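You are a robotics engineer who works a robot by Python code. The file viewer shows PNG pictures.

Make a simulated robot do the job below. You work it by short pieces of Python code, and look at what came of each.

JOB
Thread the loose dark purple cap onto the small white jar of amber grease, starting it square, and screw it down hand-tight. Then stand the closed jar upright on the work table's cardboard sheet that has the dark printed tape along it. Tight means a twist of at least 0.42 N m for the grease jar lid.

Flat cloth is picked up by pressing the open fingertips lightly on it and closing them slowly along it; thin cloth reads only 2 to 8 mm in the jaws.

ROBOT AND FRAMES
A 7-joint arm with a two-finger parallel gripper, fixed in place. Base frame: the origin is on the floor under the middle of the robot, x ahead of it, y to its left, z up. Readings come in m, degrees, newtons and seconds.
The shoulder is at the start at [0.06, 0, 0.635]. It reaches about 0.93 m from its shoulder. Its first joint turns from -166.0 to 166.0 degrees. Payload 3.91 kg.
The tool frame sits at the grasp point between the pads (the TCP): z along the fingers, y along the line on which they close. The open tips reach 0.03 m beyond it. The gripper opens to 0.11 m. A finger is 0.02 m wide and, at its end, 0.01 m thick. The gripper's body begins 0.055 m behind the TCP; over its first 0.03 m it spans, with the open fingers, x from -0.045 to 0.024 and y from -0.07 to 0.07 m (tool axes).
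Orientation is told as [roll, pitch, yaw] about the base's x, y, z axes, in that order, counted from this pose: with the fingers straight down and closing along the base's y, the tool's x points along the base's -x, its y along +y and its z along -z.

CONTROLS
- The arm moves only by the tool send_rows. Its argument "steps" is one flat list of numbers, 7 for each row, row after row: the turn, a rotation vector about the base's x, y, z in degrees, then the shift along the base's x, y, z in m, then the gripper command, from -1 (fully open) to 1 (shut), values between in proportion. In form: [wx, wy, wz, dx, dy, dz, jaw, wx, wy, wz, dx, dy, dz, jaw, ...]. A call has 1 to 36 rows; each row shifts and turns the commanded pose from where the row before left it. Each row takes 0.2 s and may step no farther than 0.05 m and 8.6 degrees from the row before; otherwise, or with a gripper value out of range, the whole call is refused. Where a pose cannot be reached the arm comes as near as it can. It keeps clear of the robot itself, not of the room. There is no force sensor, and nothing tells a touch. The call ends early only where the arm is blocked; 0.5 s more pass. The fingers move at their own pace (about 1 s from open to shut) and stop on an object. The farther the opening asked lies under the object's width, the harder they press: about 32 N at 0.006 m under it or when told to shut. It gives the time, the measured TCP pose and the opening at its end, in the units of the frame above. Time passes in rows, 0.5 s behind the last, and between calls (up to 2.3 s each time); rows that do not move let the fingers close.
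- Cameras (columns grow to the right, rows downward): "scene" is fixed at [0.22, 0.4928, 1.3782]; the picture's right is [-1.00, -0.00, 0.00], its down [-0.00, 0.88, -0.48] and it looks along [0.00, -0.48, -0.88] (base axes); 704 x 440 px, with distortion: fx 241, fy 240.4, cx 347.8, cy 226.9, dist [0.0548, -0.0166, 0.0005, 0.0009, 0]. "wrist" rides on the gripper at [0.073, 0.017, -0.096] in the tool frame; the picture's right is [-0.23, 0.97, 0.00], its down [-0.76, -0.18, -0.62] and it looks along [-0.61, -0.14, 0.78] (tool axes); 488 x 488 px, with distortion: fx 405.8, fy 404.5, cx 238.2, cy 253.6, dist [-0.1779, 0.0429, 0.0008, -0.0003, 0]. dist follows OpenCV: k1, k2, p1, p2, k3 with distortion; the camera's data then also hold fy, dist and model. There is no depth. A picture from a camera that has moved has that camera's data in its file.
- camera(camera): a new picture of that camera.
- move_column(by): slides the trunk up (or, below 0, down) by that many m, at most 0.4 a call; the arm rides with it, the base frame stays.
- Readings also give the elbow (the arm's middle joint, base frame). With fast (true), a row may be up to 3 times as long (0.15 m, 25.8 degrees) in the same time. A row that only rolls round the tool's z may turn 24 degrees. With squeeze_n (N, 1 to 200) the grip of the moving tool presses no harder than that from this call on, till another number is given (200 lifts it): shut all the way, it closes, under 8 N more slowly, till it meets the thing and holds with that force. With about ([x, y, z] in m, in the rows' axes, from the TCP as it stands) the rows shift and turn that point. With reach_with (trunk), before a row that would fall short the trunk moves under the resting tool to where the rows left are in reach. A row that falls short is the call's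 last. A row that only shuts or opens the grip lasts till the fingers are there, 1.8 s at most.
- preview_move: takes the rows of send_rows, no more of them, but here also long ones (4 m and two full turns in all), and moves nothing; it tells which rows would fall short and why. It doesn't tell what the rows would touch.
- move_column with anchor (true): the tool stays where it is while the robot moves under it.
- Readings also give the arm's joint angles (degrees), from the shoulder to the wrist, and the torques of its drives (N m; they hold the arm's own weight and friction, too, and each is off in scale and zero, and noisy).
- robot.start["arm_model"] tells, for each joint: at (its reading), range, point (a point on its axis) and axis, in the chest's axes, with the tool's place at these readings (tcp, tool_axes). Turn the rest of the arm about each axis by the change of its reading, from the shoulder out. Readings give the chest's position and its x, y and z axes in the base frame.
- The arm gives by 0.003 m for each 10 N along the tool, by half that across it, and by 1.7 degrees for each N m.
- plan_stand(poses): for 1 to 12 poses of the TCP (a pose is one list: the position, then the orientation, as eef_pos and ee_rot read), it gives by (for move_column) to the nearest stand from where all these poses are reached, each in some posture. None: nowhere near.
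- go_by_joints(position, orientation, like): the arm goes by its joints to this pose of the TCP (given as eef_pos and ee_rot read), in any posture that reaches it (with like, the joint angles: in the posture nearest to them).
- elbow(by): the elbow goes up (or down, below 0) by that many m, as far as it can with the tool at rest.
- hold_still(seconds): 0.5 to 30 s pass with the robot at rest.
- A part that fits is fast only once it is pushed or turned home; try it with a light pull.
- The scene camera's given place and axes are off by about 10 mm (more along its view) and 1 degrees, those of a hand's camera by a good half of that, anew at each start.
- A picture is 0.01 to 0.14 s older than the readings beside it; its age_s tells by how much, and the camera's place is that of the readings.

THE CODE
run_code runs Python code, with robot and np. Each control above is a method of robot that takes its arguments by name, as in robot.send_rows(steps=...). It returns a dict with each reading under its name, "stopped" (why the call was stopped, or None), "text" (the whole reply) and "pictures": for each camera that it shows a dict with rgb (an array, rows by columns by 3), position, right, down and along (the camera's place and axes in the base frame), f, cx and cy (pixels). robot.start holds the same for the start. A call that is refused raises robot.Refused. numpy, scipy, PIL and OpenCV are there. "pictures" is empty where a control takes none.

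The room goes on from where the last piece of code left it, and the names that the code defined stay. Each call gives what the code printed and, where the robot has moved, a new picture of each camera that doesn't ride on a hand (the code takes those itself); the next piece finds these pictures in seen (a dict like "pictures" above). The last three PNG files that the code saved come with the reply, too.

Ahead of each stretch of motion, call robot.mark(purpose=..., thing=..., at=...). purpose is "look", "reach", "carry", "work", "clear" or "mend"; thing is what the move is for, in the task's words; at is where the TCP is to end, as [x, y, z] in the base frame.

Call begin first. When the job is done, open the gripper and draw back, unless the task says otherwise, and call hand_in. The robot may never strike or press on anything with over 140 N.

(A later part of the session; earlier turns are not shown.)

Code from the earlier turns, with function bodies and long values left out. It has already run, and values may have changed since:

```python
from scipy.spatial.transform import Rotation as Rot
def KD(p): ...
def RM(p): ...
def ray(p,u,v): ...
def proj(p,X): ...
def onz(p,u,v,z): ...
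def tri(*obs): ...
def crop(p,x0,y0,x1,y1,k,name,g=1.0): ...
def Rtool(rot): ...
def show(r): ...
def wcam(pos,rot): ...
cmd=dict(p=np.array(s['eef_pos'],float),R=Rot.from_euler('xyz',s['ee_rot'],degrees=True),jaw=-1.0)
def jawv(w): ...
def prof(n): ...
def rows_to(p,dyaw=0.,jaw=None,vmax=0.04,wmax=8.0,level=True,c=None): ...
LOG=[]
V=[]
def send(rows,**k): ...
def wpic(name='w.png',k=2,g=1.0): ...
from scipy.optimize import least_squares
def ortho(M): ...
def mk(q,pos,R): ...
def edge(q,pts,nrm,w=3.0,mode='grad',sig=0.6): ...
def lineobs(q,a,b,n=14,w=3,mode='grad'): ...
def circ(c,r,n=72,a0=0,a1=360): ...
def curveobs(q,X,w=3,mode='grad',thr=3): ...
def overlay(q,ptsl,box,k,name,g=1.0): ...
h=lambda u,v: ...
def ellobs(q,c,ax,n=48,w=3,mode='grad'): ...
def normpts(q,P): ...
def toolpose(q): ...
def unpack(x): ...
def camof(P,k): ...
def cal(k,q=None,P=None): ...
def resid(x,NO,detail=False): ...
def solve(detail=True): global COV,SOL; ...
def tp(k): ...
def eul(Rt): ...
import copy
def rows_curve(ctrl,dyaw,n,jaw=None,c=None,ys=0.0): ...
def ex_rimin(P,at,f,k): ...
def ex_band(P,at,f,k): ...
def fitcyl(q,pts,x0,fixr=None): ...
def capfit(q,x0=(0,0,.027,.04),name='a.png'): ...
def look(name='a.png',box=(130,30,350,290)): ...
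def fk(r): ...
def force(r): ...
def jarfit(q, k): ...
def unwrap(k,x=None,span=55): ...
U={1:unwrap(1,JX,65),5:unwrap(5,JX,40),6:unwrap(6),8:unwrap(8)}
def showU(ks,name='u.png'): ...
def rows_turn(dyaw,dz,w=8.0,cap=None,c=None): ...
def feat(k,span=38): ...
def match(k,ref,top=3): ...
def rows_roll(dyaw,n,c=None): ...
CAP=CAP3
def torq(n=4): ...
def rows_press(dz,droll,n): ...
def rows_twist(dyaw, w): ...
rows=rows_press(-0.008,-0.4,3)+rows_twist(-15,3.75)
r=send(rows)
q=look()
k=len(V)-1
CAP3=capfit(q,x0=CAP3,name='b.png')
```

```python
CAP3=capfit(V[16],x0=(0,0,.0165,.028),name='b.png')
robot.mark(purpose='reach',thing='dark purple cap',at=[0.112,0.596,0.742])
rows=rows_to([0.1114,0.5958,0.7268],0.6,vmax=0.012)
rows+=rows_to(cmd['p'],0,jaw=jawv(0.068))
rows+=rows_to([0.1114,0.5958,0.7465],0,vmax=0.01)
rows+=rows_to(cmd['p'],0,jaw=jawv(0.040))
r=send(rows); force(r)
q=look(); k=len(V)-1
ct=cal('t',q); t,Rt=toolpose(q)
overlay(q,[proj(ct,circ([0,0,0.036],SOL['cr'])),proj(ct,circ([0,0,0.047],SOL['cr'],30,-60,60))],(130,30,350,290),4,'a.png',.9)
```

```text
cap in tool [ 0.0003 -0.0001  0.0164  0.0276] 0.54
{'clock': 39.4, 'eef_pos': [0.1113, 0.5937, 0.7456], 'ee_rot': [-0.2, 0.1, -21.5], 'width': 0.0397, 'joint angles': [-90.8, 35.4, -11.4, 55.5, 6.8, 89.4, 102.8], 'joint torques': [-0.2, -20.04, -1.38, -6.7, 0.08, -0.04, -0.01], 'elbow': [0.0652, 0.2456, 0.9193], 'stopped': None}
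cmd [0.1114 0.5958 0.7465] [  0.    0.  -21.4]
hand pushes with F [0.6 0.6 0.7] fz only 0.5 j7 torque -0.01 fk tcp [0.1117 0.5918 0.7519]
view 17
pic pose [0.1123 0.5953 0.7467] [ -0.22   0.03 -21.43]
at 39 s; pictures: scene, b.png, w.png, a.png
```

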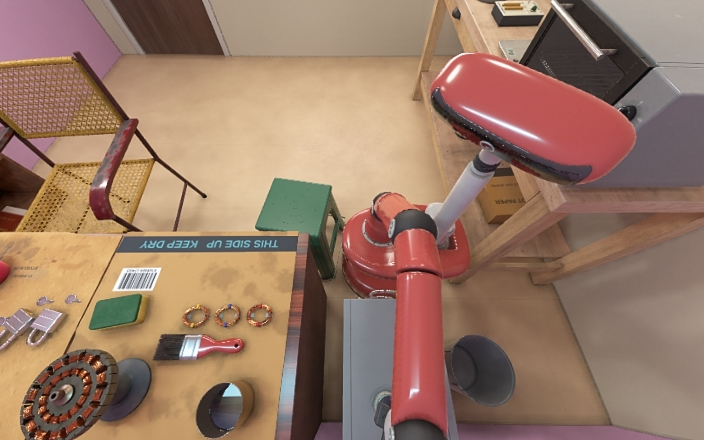

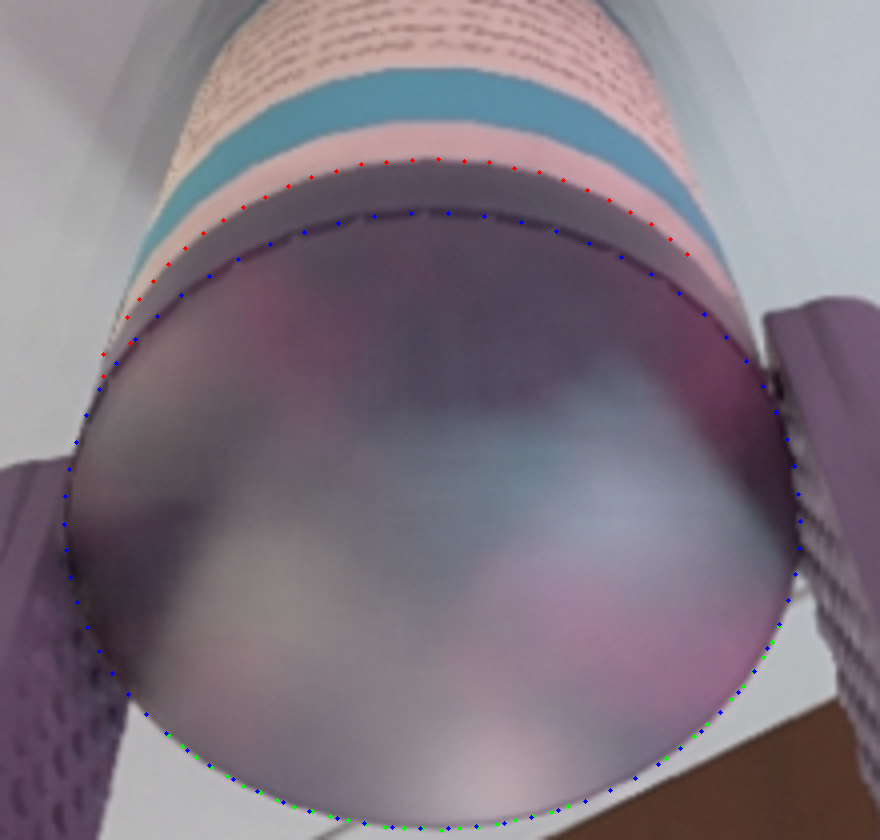

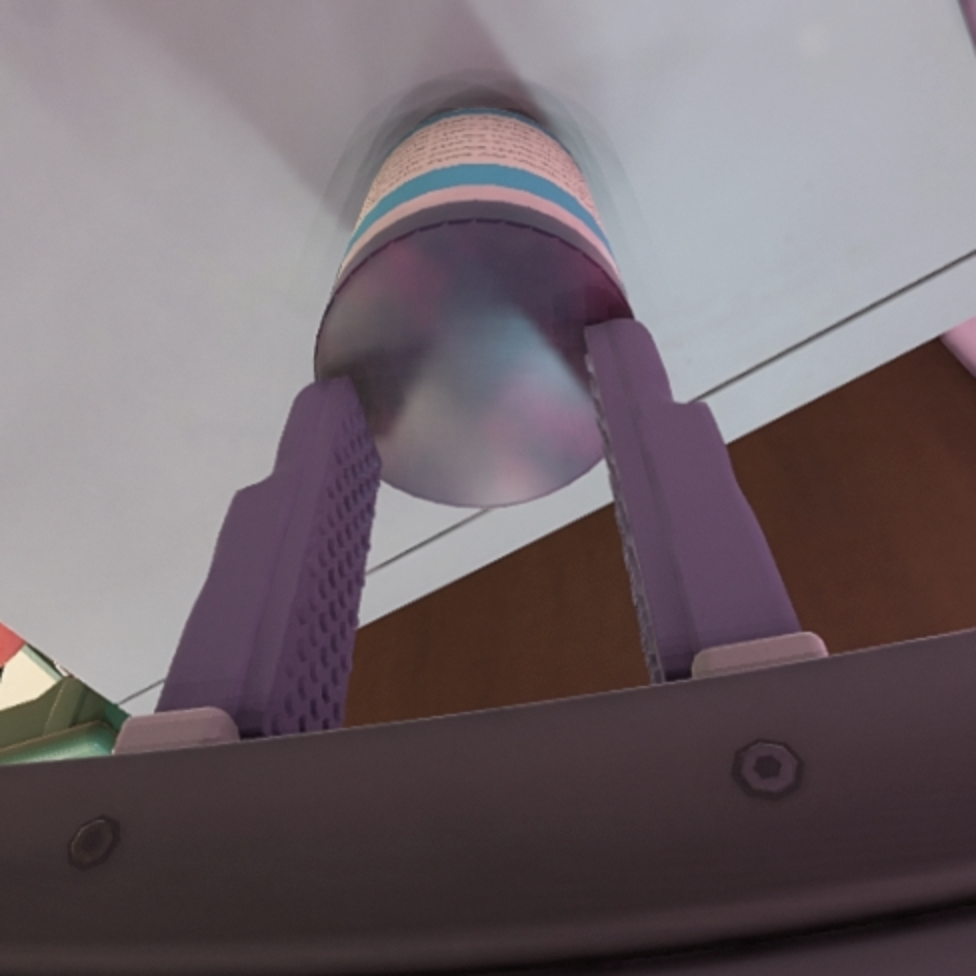

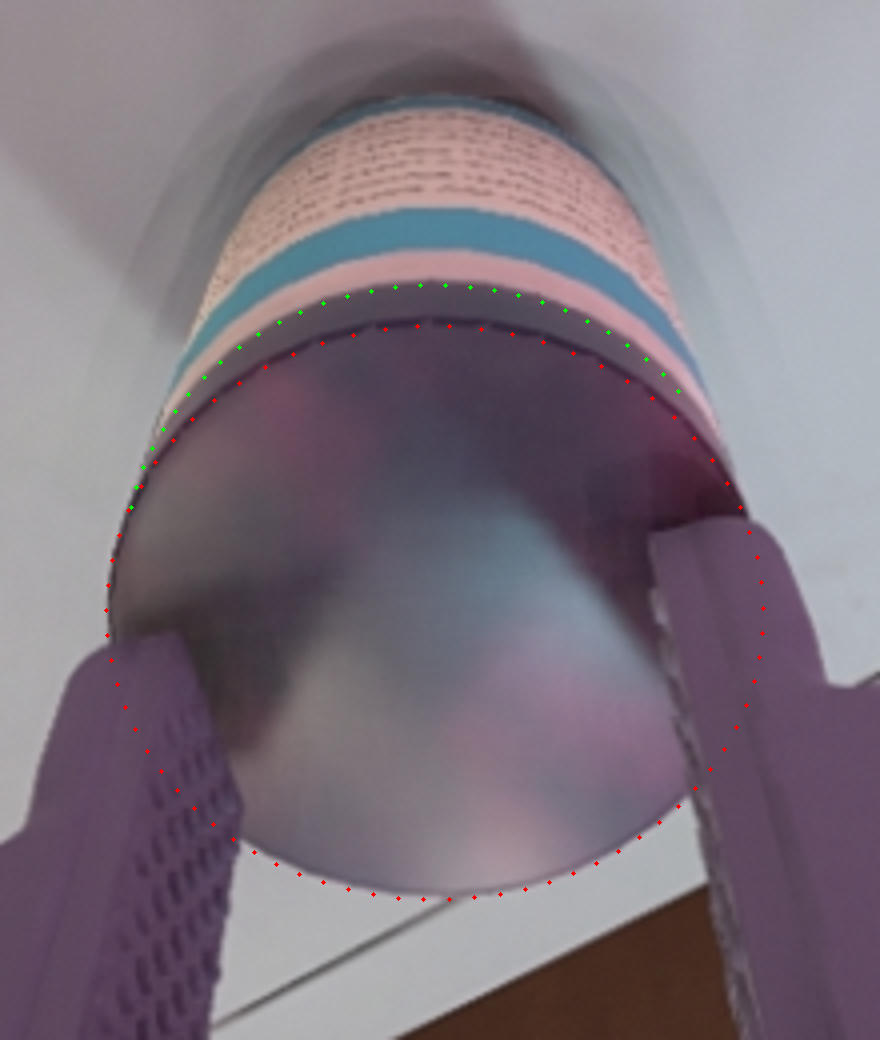

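```python
CAP=np.array([0.0003,0,0.03,0.041]); U[17]=unwrap(17); match(17,16)
robot.mark(purpose='work',thing='dark purple cap',at=[0.112,0.596,0.74])
rows=rows_to([0.1112,0.5959,0.7400],0,vmax=0.004)+rows_press(-0.0335,-1.1,7)
r=send(rows); force(r); print(r['chest position'])
q=look(); k=len(V)-1
U[k]=unwrap(k); print(U[k][2].round(4)); match(k,17)
```

```text
17 vs 16 [(0.61, -0.5), (0.22, -12.0), (0.32, -56.0)]
{'clock': 42.2, 'eef_pos': [0.111, 0.5969, 0.7431], 'ee_rot': [0.6, 0.0, -21.5], 'width': 0.0396, 'joint angles': [-90.7, 35.5, -11.1, 56.1, 6.4, 88.2, 103.0], 'joint torques': [0.69, -16.84, -0.89, -5.44, 0.06, 0.22, -0.06], 'elbow': [0.0652, 0.2456, 0.9193], 'stopped': 'stopped in row 9: the arm was blocked; the commanded pose is now the measured one'}
cmd [0.1112 0.5959 0.7065] [ -1.02  -0.4  -21.4 ]
hand pushes with F [ 1.1 -0.3 -3.5] fz only -4.5 j7 torque -0.06 fk tcp [0.1126 0.594  0.7469]
[0.0003, 0.0029, 0.6356]
view 18
pic pose [0.112  0.5982 0.7412] [  0.51   0.05 -21.34]
[0.1107 0.5978 0.6925]
18 vs 17 [(0.47, 0.0), (0.2, 20.0), (0.19, -21.0)]
at 42 s; pictures: scene, w.png, a.png
```

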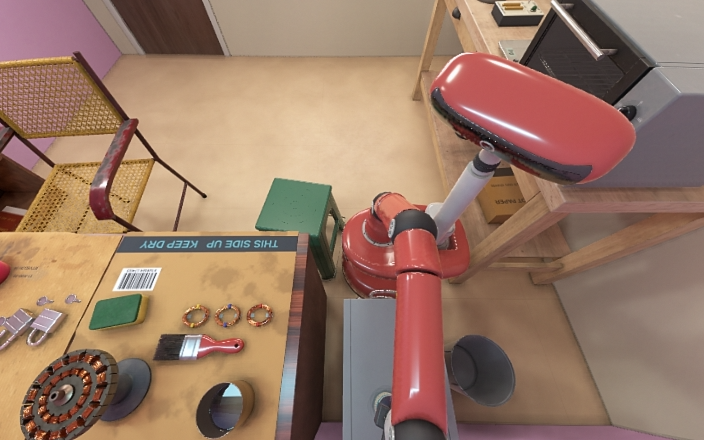

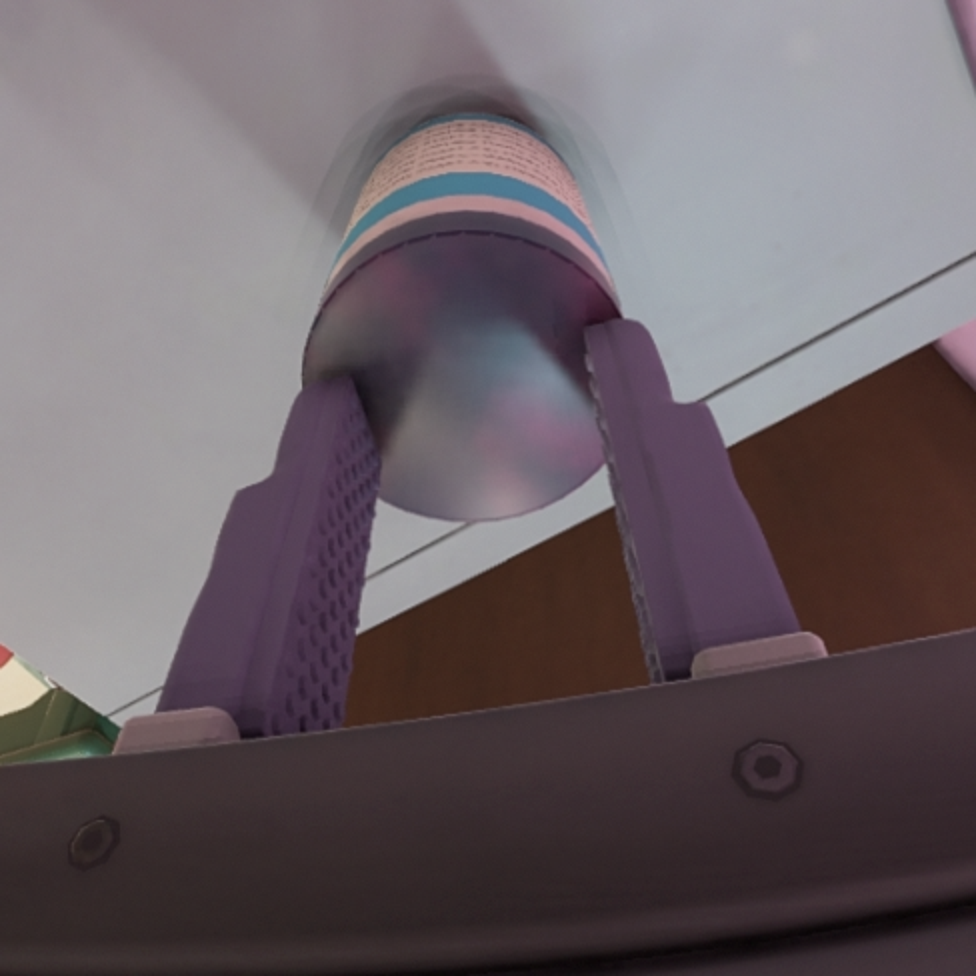

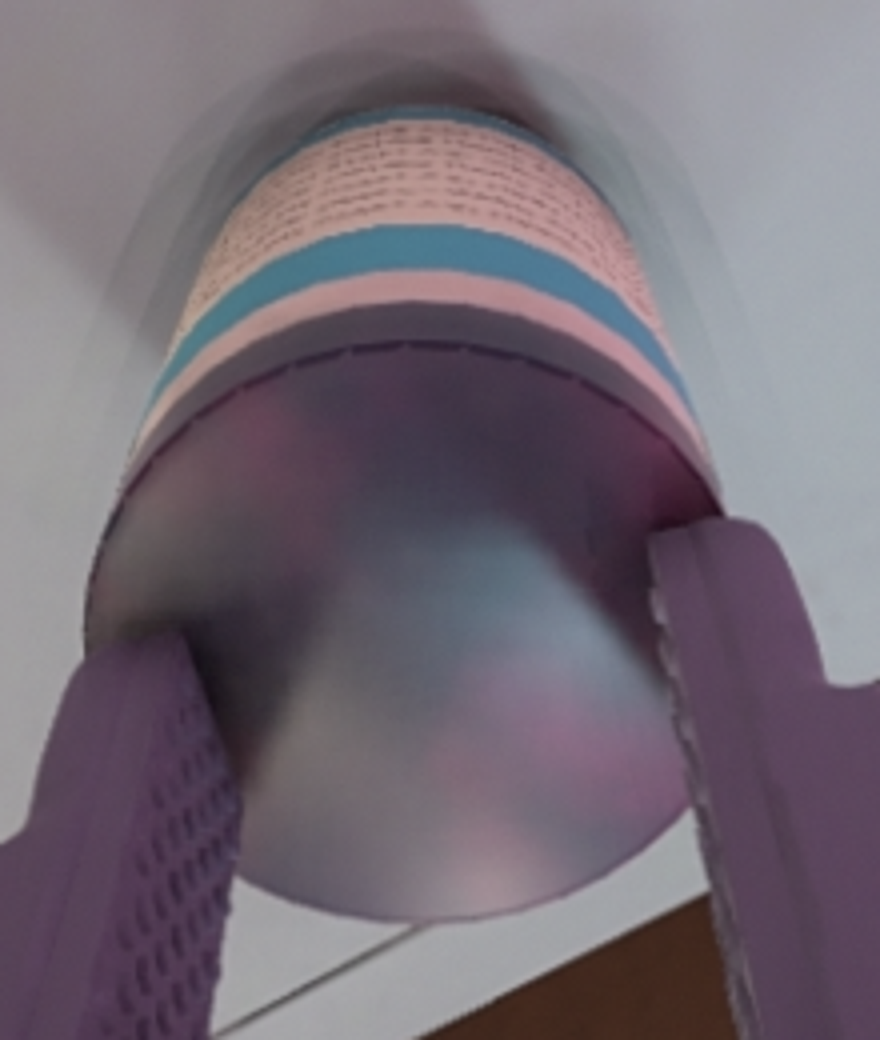

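```python
def capfit2(q,x0,name='b.png'):
    ct=cal('t',q); x=np.array(x0,float)
    for w in (3,2):
        a=curveobs(ct,circ([x[0],x[1],x[3]],SOL['cr'],30,-55,55),w,thr=6); b=curveobs(ct,circ([x[0],x[1],x[2]],SOL['cr'],24,148,212),w); c_=curveobs(ct,circ([x[0],x[1],x[2]],SOL['cr'],6,-68,-58),w)
        n=normpts(q,np.r_[a,b,c_])@RM(ct).T; o=ct['position']
        def res(y):
            es=[]
            for z in np.linspace(y[2],y[2]+.0111,8):
                t=(z-o[2])/n[:,2]; X=o+n*t[:,None]; es.append((np.hypot(X[:,0]-y[0],X[:,1]-y[1])-SOL['cr'])/t*405)
            return np.min(es,0)
        f=least_squares(res,x[:3],loss='soft_l1',f_scale=.4,x_scale=.001); x=np.r_[f.x,f.x[2]+.0111]
    print('cap in tool',x.round(4),np.std(f.fun).round(2)); overlay(q,[a,b,proj(ct,circ(x[:3],SOL['cr']))],(130,80,350,290),4,name,.8); return x
c17=capfit2(V[17],(.0003,0,.036,.047),'a.png'); c18=capfit2(V[18],(-.0003,-.002,.0315,.0426))
print(LOG[-1]['text'])
```

```text
cap in tool [0.0005 0.0003 0.0358 0.0469] 0.36
cap in tool [ 0.0002 -0.0015  0.0321  0.0432] 0.4
clock: 42.2
eef_pos: [0.111, 0.5969, 0.7431]
ee_rot: [0.6, 0.0, -21.5]
width: 0.0396
joint angles: [-90.7, 35.5, -11.1, 56.1, 6.4, 88.2, 103.0]
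joint torques: [0.69, -16.84, -0.89, -5.44, 0.06, 0.22, -0.06]
elbow: [0.0652, 0.2456, 0.9193]
joints allow a turn about the tool's z of: [80.0, -300.0]
trunk travel left (down, up): [-0.19, 0.0]
chest position: [0.0003, 0.0029, 0.6356]
chest axes: [[1.0, 0.0001, 0.0003], [-0.0001, 1.0, -0.004], [-0.0003, 0.004, 1.0]]
stopped in row 9: the arm was blocked; the commanded pose is now the measured one
at 42 s; pictures: a.png, b.png
```

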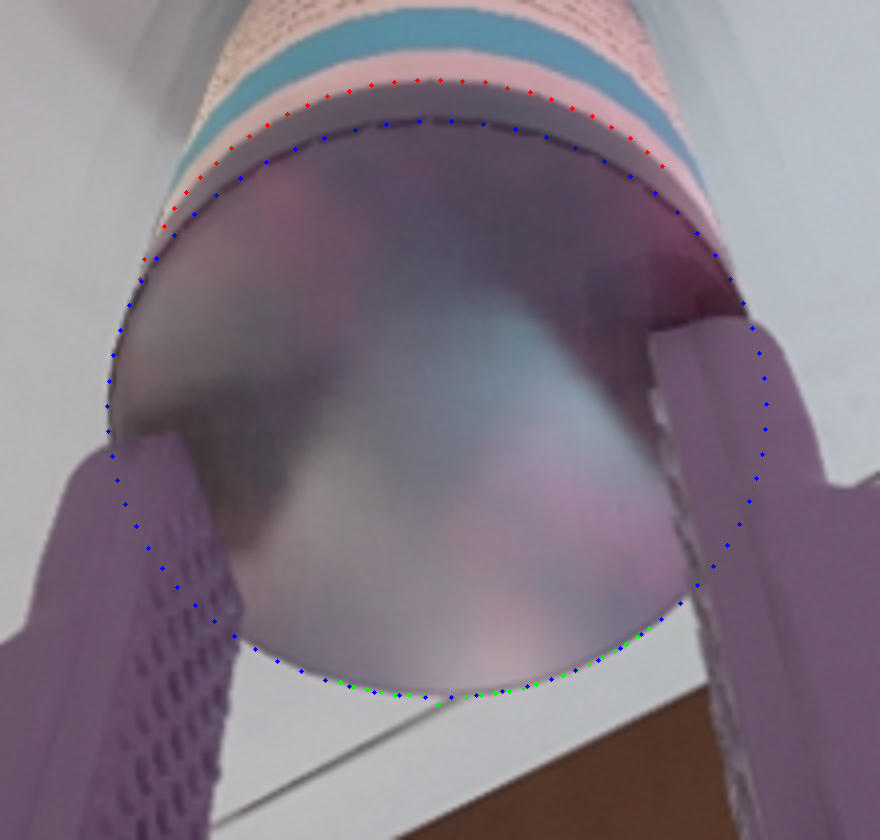

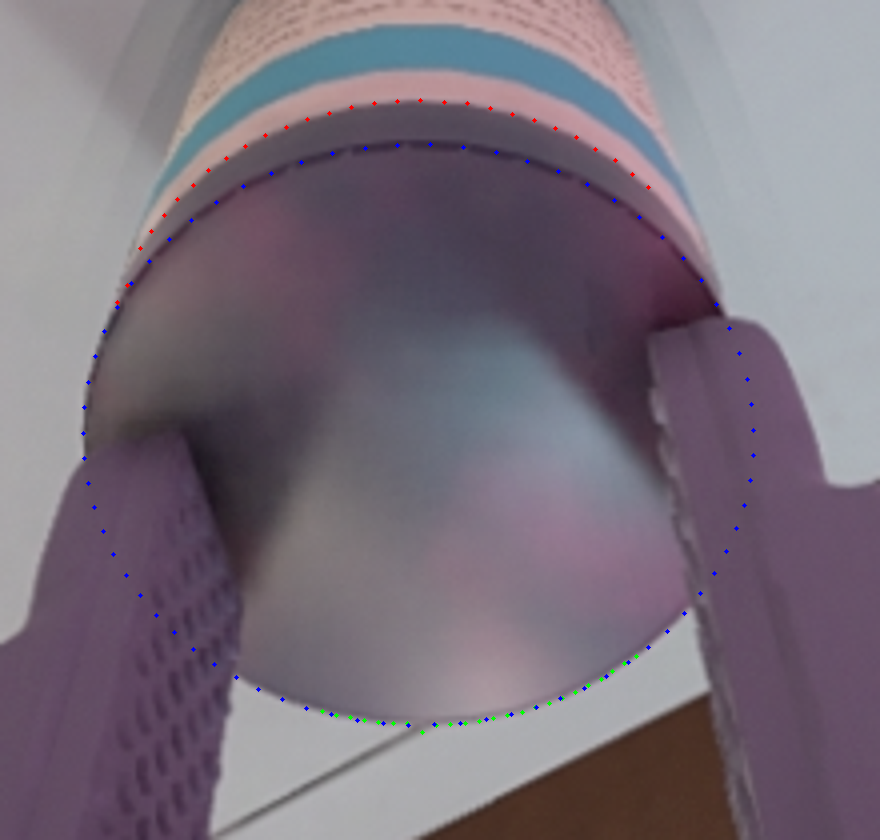

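```python
cmd['p']=np.array([0.1111,0.5977,0.7428]); cmd['R']=Rot.from_euler('xyz',[0.55,0.02,-21.4],degrees=True)
rows=rows_press(-0.022,-1.4,5)
tw=rows_twist(-21,3.0)
for i in range(3): tw[i][5]-=0.002; tw[i][0]-=0.1
cmd['p']=cmd['p']+[0,0,-0.006]; cmd['R']=Rot.from_euler('x',-0.3,degrees=True)*cmd['R']
r=send(rows+tw); force(r); print(r['chest position'])
q=look(); k=len(V)-1
if r['stopped'] is None: r=torq(2)
U[k]=unwrap(k); print(U[k][2].round(4)); match(k,17); match(k,18); capfit2(q,c18)
```

```text
{'clock': 45.0, 'eef_pos': [0.1116, 0.5935, 0.7404], 'ee_rot': [-0.1, 0.1, -41.4], 'width': 0.0395, 'joint angles': [-92.1, 36.7, -14.5, 55.0, 8.8, 89.3, 121.6], 'joint torques': [1.12, 12.98, -0.27, 11.04, -0.19, 0.27, 0.39], 'elbow': [0.0606, 0.2518, 0.9162], 'stopped': None}
cmd [0.1111 0.5977 0.7148] [ -0.75  -0.93 -42.39]
hand pushes with F [  1.8  -0.5 -52.3] fz only -54.3 j7 torque 0.39 fk tcp [0.1121 0.592  0.7433]
[-0.0009, -0.0009, 0.6355]
view 19
pic pose [0.1128 0.5957 0.7424] [ -0.14  -0.03 -41.32]
j7 [0.33 0.29] mean [ 0.77 12.44  0.06 11.58 -0.3   0.12  0.31]
{'clock': 46.0, 'eef_pos': [0.1117, 0.5935, 0.7404], 'ee_rot': [-0.1, 0.2, -41.6], 'width': 0.0395, 'joint angles': [-92.1, 36.7, -14.5, 55.0, 8.8, 89.3, 121.9], 'joint torques': [0.78, 12.4, -0.02, 11.68, -0.31, 0.1, 0.29], 'elbow': [0.0606, 0.2518, 0.9162], 'stopped': None}
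hand pushes with F [  1.9  -0.2 -52.9] fz only -54.0 j7 torque 0.31 fk tcp [0.112  0.5921 0.7433]
[-0.001, -0.0008, 0.6355] [[1.0, 0.0, 0.0015], [0.0, 1.0, 0.0013], [-0.0015, -0.0013, 1.0]]
[0.1115 0.5951 0.6926]
19 vs 17 [(0.51, -19.5), (0.19, 0.5), (0.18, -41.0)]
19 vs 18 [(0.65, -19.5), (0.19, 0.5), (0.15, -34.0)]
cap in tool [ 0.0001 -0.0014  0.032   0.0431] 0.24
at 46 s; pictures: scene, w.png, a.png, b.png
```

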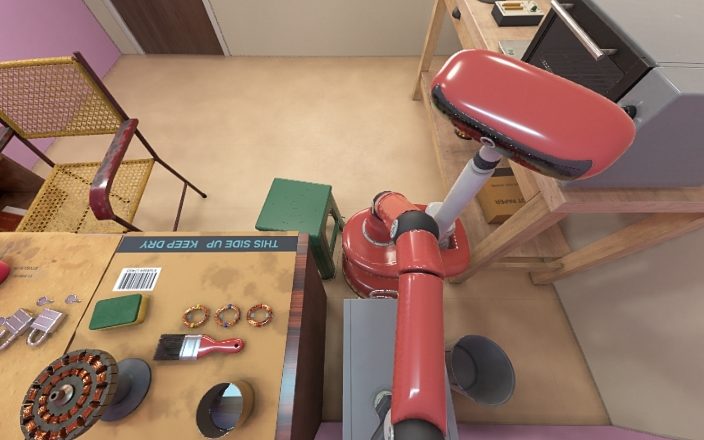

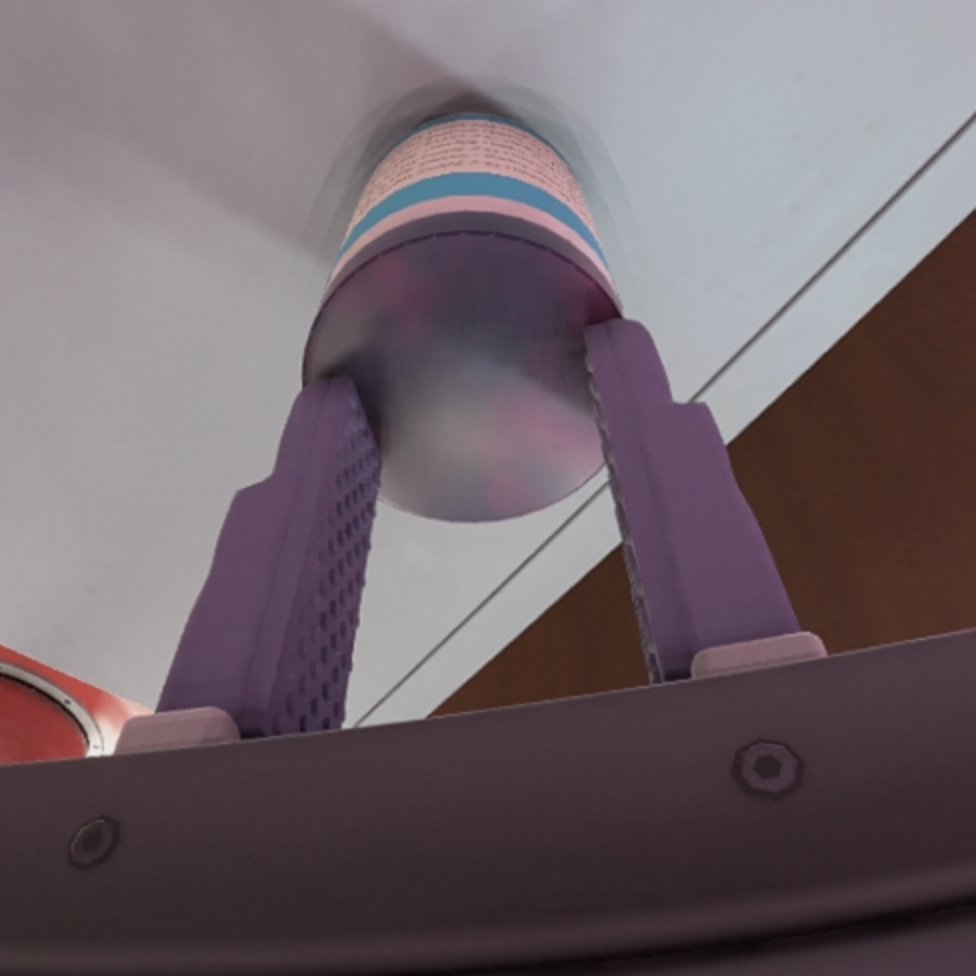

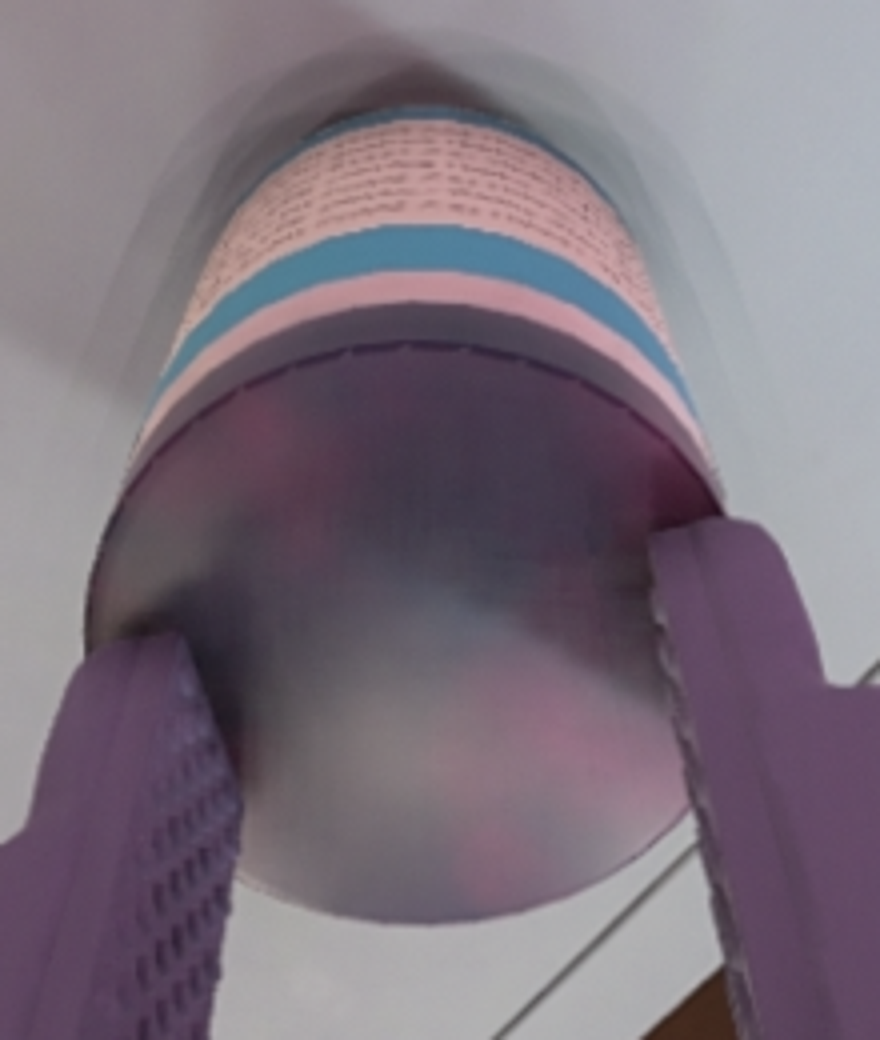

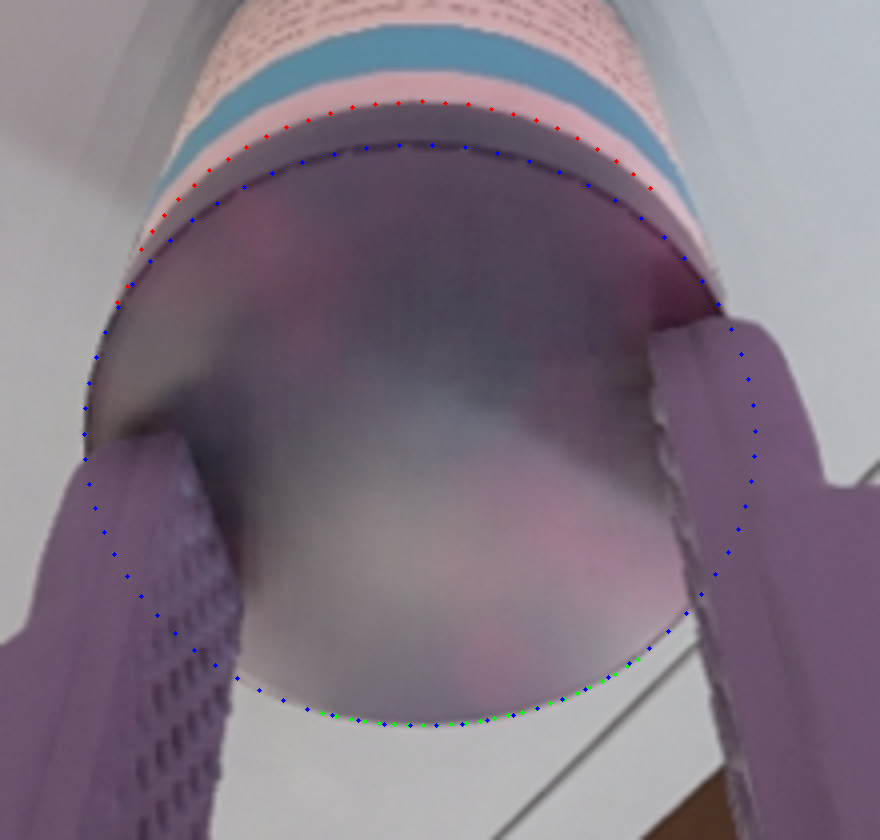

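```python
def rows_general(p,R1,n,c=None,ease=True):
    c=c or cmd; p=np.array(p,float); rv=(R1*c['R'].inv()).as_rotvec(degrees=True); d=p-c['p']; out=[];t0=0
    T=np.arange(1,n+1)/n
    if ease: 
        w=np.minimum(1,np.minimum(np.arange(1,n+1),np.arange(n,0,-1))/3); T=np.cumsum(w)/w.sum()
    for t in T: out.append(list(rv*(t-t0))+list(d*(t-t0))+[c['jaw']]); t0=t
    c['p']=p;c['R']=R1; return out
def lean(roll,yaw,pitch=0): return Rot.from_euler('xy',[roll,pitch],degrees=True)*Rot.from_euler('z',yaw,degrees=True)
c=copy.deepcopy(cmd)
rows=rows_general([0.1113,0.5955,0.7338],lean(-0.3,-42),4,c,ease=False)+rows_general([0.095,0.397,0.7358],lean(-0.2,-42),16,c)
print(robot.preview_move(steps=[float(x) for r_ in rows for x in r_]+[0,0,0,0,0,-0.02,cmd['jaw'],0,0,-25,0,0,0,cmd['jaw']])['text'])
robot.mark(purpose='carry',thing='small white jar of amber grease',at=[0.095,0.397,0.742])
rows=rows_general([0.1113,0.5955,0.7338],lean(-0.3,-42),4,ease=False)+rows_general([0.095,0.397,0.7358],lean(-0.2,-42),16)
r=send(rows); print(r['text'].split('\n')[7])
q=look(); k=len(V)-1; c20=capfit2(q,c18)
J=(toolpose(q)[0]+toolpose(q)[1]@[c20[0],c20[1],.04])[:2]; CAP=c20
U[k]=unwrap(k); print(U[k][2].round(4)); match(k,19)
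```

```text
every row is in reach
{'clock': 50.3, 'eef_pos': [0.0943, 0.3963, 0.7429], 'ee_rot': [0.0, 0.2, -42.3], 'width': 0.0395, 'joint angles': [-97.8, 2.5, -13.4, 103.7, 0.7, 73.6, 126.5], 'joint torques': [-0.38, -1.53, -0.11, 0.24, 0.13, 0.87, 0.0], 'elbow': [0.0614, 0.0529, 1.0049], 'stopped': None}
cmd [0.095  0.397  0.7358] [ -0.15  -0.13 -42.  ]
joints allow a turn about the tool's z of: [40.0, -300.0]
view 20
pic pose [0.0967 0.3984 0.7424] [  0.05   0.17 -42.09]
cap in tool [ 0.0003 -0.0013  0.0316  0.0427] 0.35
[0.0954 0.398  0.6926]
20 vs 19 [(0.91, -1.0), (0.16, -21.5), (0.16, 20.0)]
at 50 s; pictures: scene, w.png, a.png, b.png
```

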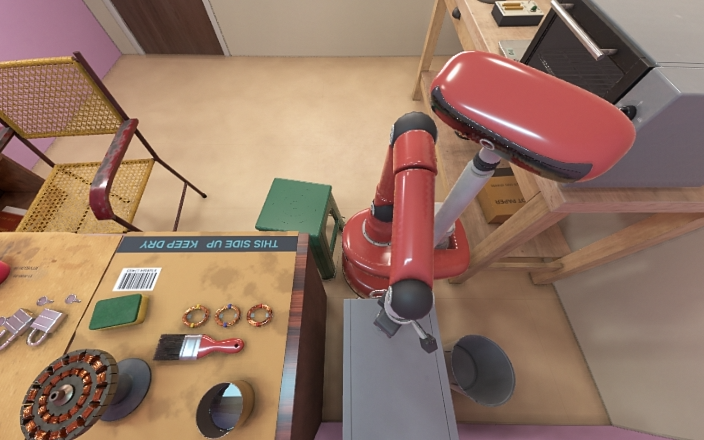

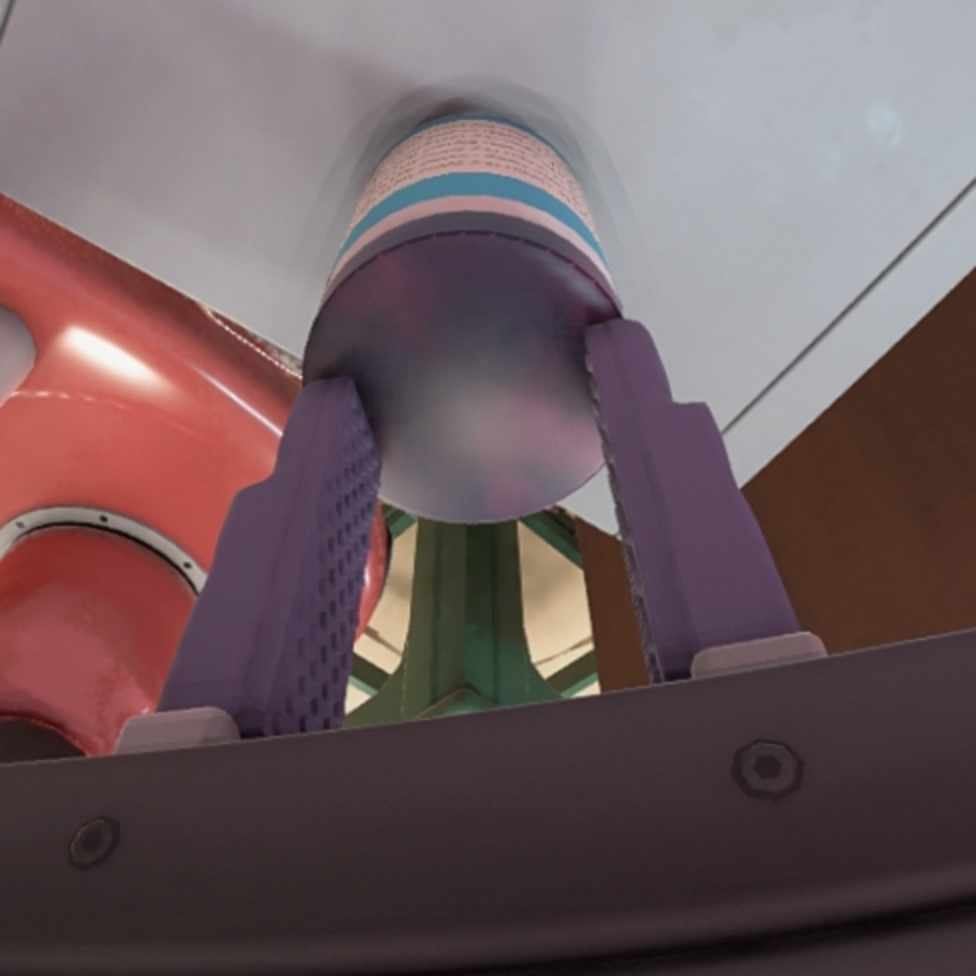

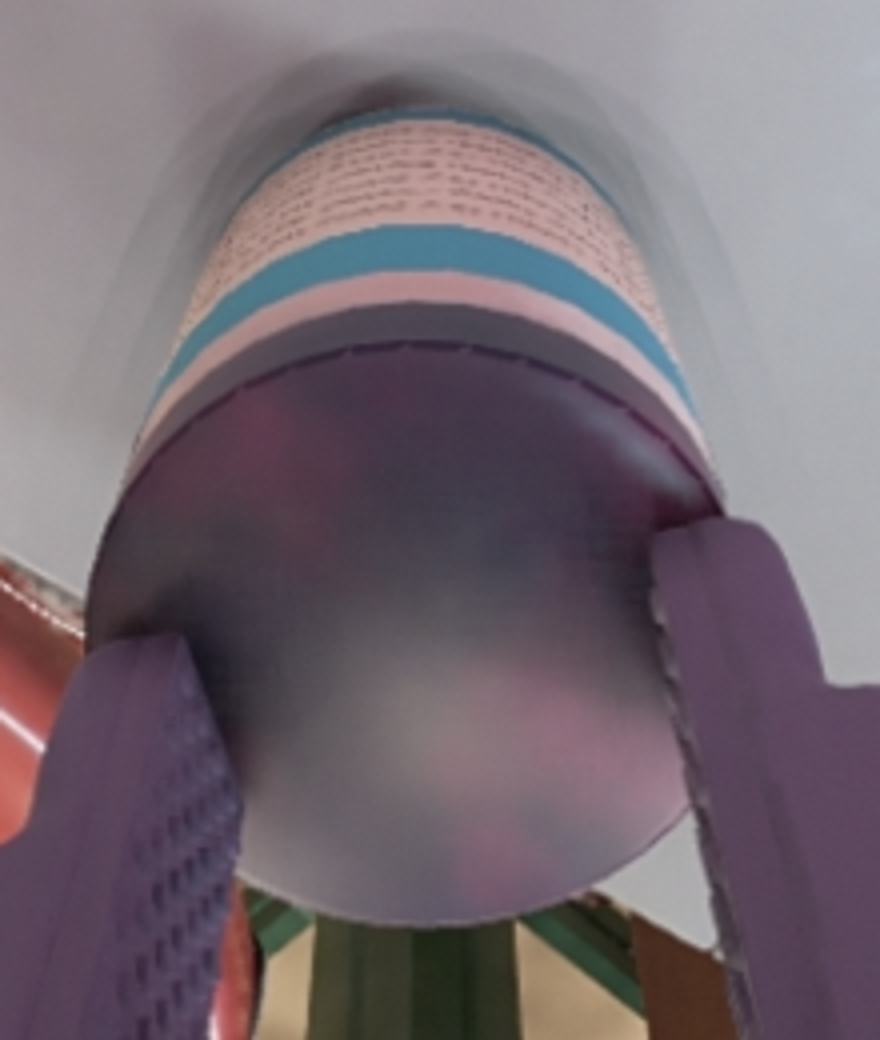

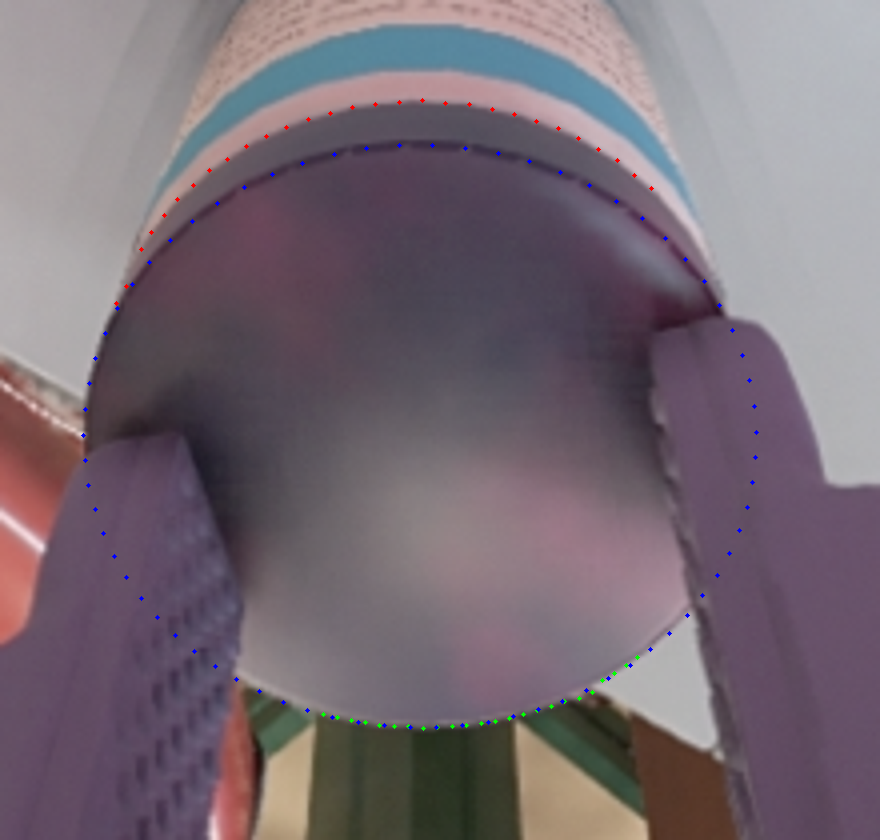

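```python
REF=LOG[1]; force(LOG[-1])
robot.mark(purpose='work',thing='dark purple cap',at=[0.095,0.398,0.742])
rows=rows_press(-0.015,-0.8,4)
tw=rows_twist(-18,3.0)
for i in range(2): tw[i][5]-=0.002; tw[i][0]-=0.1
cmd['p']=cmd['p']+[0,0,-0.004]; cmd['R']=Rot.from_euler('x',-0.2,degrees=True)*cmd['R']
r=send(rows+tw); force(r); print(r['chest position'])
q=look(); k=len(V)-1
U[k]=unwrap(k); print(U[k][2].round(4)); match(k,20); capfit2(q,c20)
```

```text
hand pushes with F [ -0.7  -3.2 -19.4] fz only -20.6 j7 torque 0.0 fk tcp [0.0959 0.3954 0.7449]
{'clock': 52.7, 'eef_pos': [0.0944, 0.3965, 0.7408], 'ee_rot': [0.0, 0.3, -59.1], 'width': 0.0395, 'joint angles': [-97.5, 2.9, -13.3, 103.6, 0.9, 73.5, 143.2], 'joint torques': [-0.64, 14.85, -0.19, 14.68, 0.3, 0.3, 0.47], 'elbow': [0.0618, 0.0541, 1.0085], 'stopped': None}
cmd [0.095  0.397  0.7168] [ -0.6   -1.04 -59.99]
hand pushes with F [ -1.2  -0.6 -62.8] fz only -62.7 j7 torque 0.47 fk tcp [0.0955 0.3934 0.7439]
[-0.0009, -0.0016, 0.6368]
view 21
pic pose [0.0952 0.3976 0.742 ] [ -0.03   0.24 -59.05]
[0.0937 0.3976 0.6926]
21 vs 20 [(0.59, -15.0), (0.22, 20.5), (0.26, 40.0)]
cap in tool [ 0.0003 -0.0012  0.0313  0.0424] 0.51
at 53 s; pictures: scene, w.png, a.png, b.png
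```

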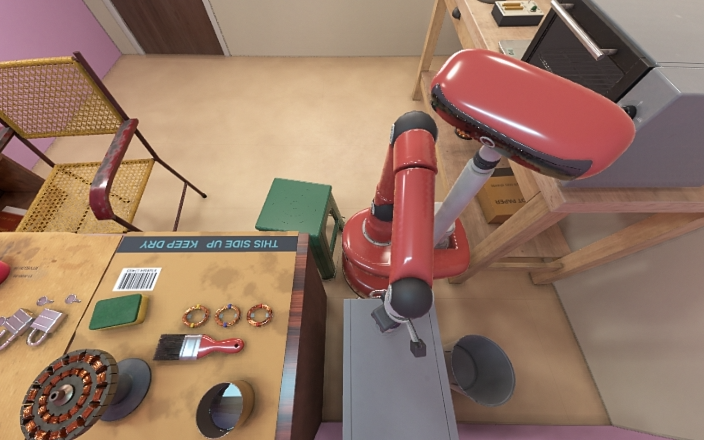

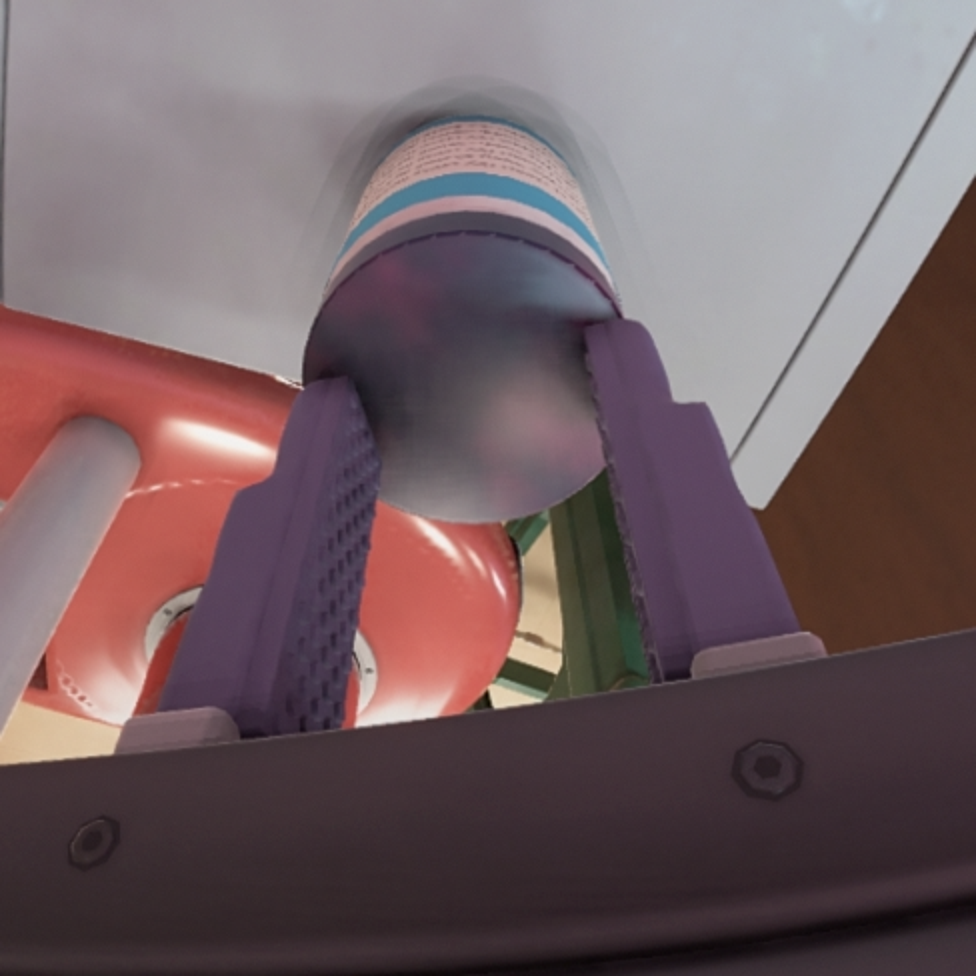

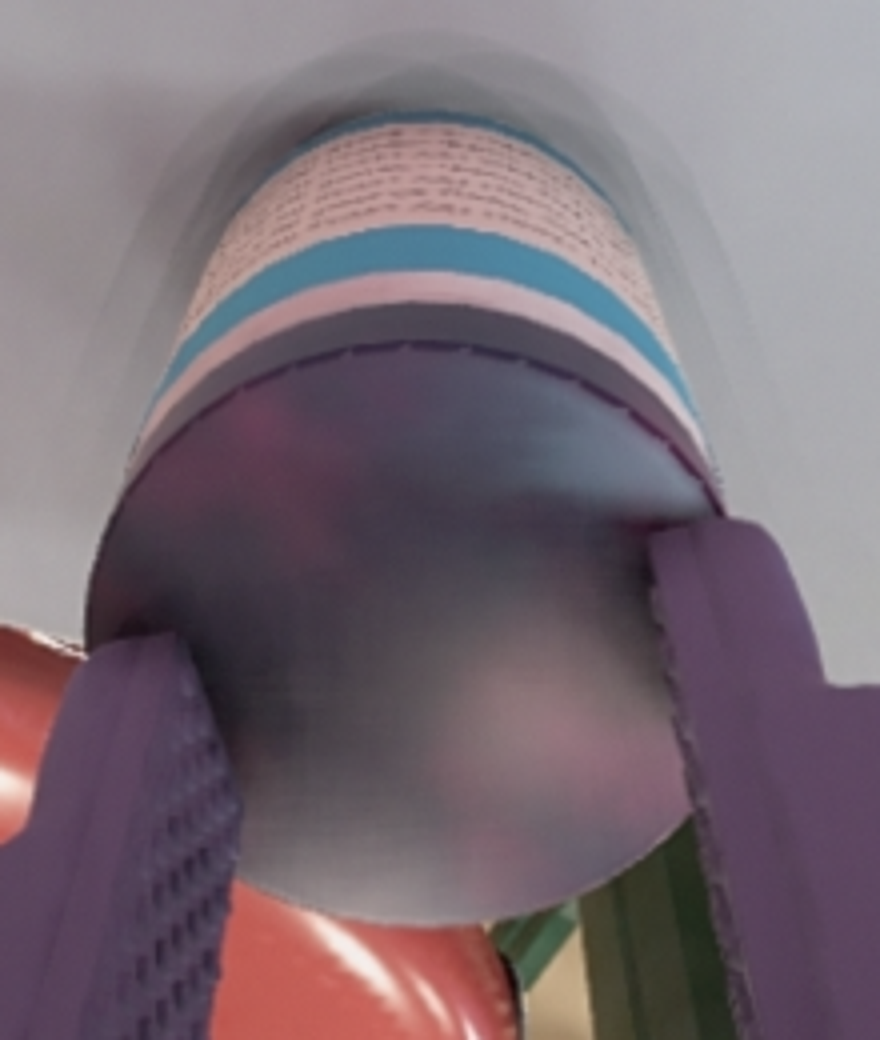

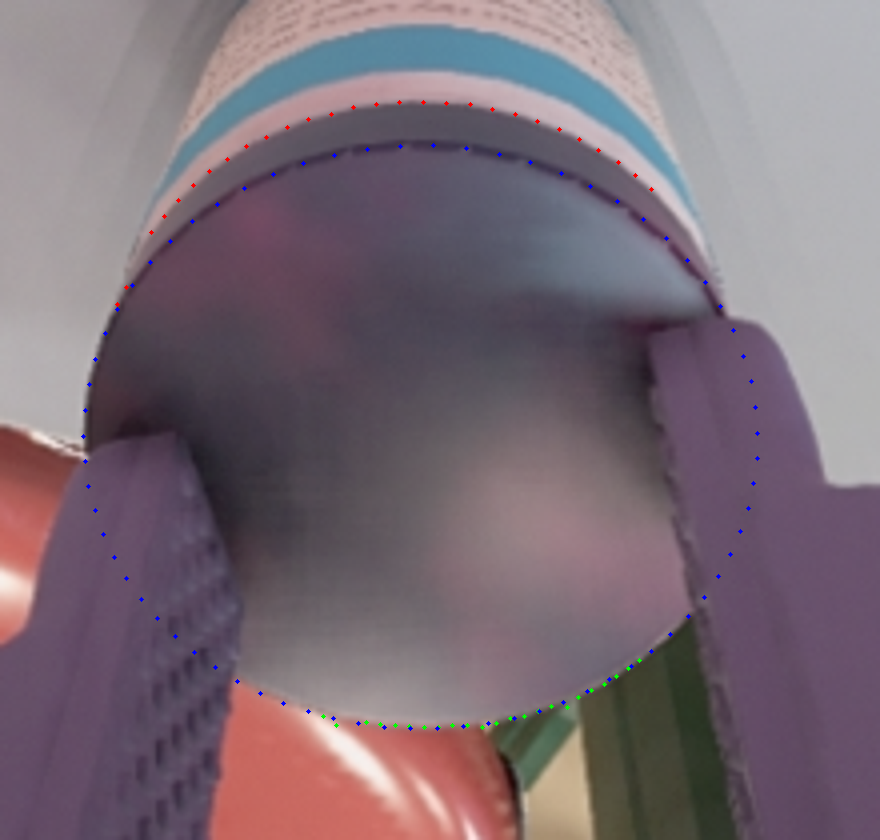

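```python
rows=rows_press(-0.003,-0.15,1)+rows_twist(-12,3.0)
r=send(rows); force(r)
q=look(); k=len(V)-1
if r['stopped'] is None: r=torq(2)
U[k]=unwrap(k); print(U[k][2].round(4)); match(k,21); match(k,20); c22=capfit2(q,c20)
```

```text
{'clock': 53.9, 'eef_pos': [0.095, 0.3957, 0.7421], 'ee_rot': [-0.1, 0.4, -71.0], 'width': 0.0395, 'joint angles': [-97.4, 2.9, -13.4, 103.7, 1.1, 73.2, 154.8], 'joint torques': [0.43, 17.7, -0.78, 16.75, -0.06, 0.36, 0.45], 'elbow': [0.0618, 0.0541, 1.0085], 'stopped': None}
cmd [0.095  0.397  0.7138] [ -0.42  -1.28 -72.  ]
hand pushes with F [  0.6  -0.7 -69.1] fz only -69.3 j7 torque 0.45 fk tcp [0.096  0.3937 0.7434]
view 22
pic pose [0.096  0.3977 0.7423] [ -0.05   0.42 -70.89]
j7 [0.48 0.31] mean [ 0.46 17.72 -0.99 16.56 -0.13  0.32  0.4 ]
{'clock': 54.9, 'eef_pos': [0.0951, 0.3957, 0.7421], 'ee_rot': [-0.1, 0.4, -71.3], 'width': 0.0395, 'joint angles': [-97.4, 2.9, -13.4, 103.7, 1.1, 73.3, 155.1], 'joint torques': [0.48, 17.76, -0.86, 16.4, -0.16, 0.32, 0.31], 'elbow': [0.0605, 0.0557, 1.0083], 'stopped': None}
hand pushes with F [  1.   -0.6 -68.8] fz only -69.2 j7 torque 0.395 fk tcp [0.0961 0.3934 0.7434]
[-0.0011, -0.0018, 0.6369] [[1.0, 0.0, 0.0017], [0.0, 1.0, 0.002], [-0.0017, -0.002, 1.0]]
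[0.0945 0.398  0.6926]
22 vs 21 [(0.59, -10.0), (0.23, -46.0), (0.23, 24.0)]
22 vs 20 [(0.57, -25.0), (0.2, -39.5), (0.17, -45.5)]
cap in tool [ 0.0002 -0.0013  0.0317  0.0428] 0.33
at 55 s; pictures: scene, w.png, a.png, b.png
```

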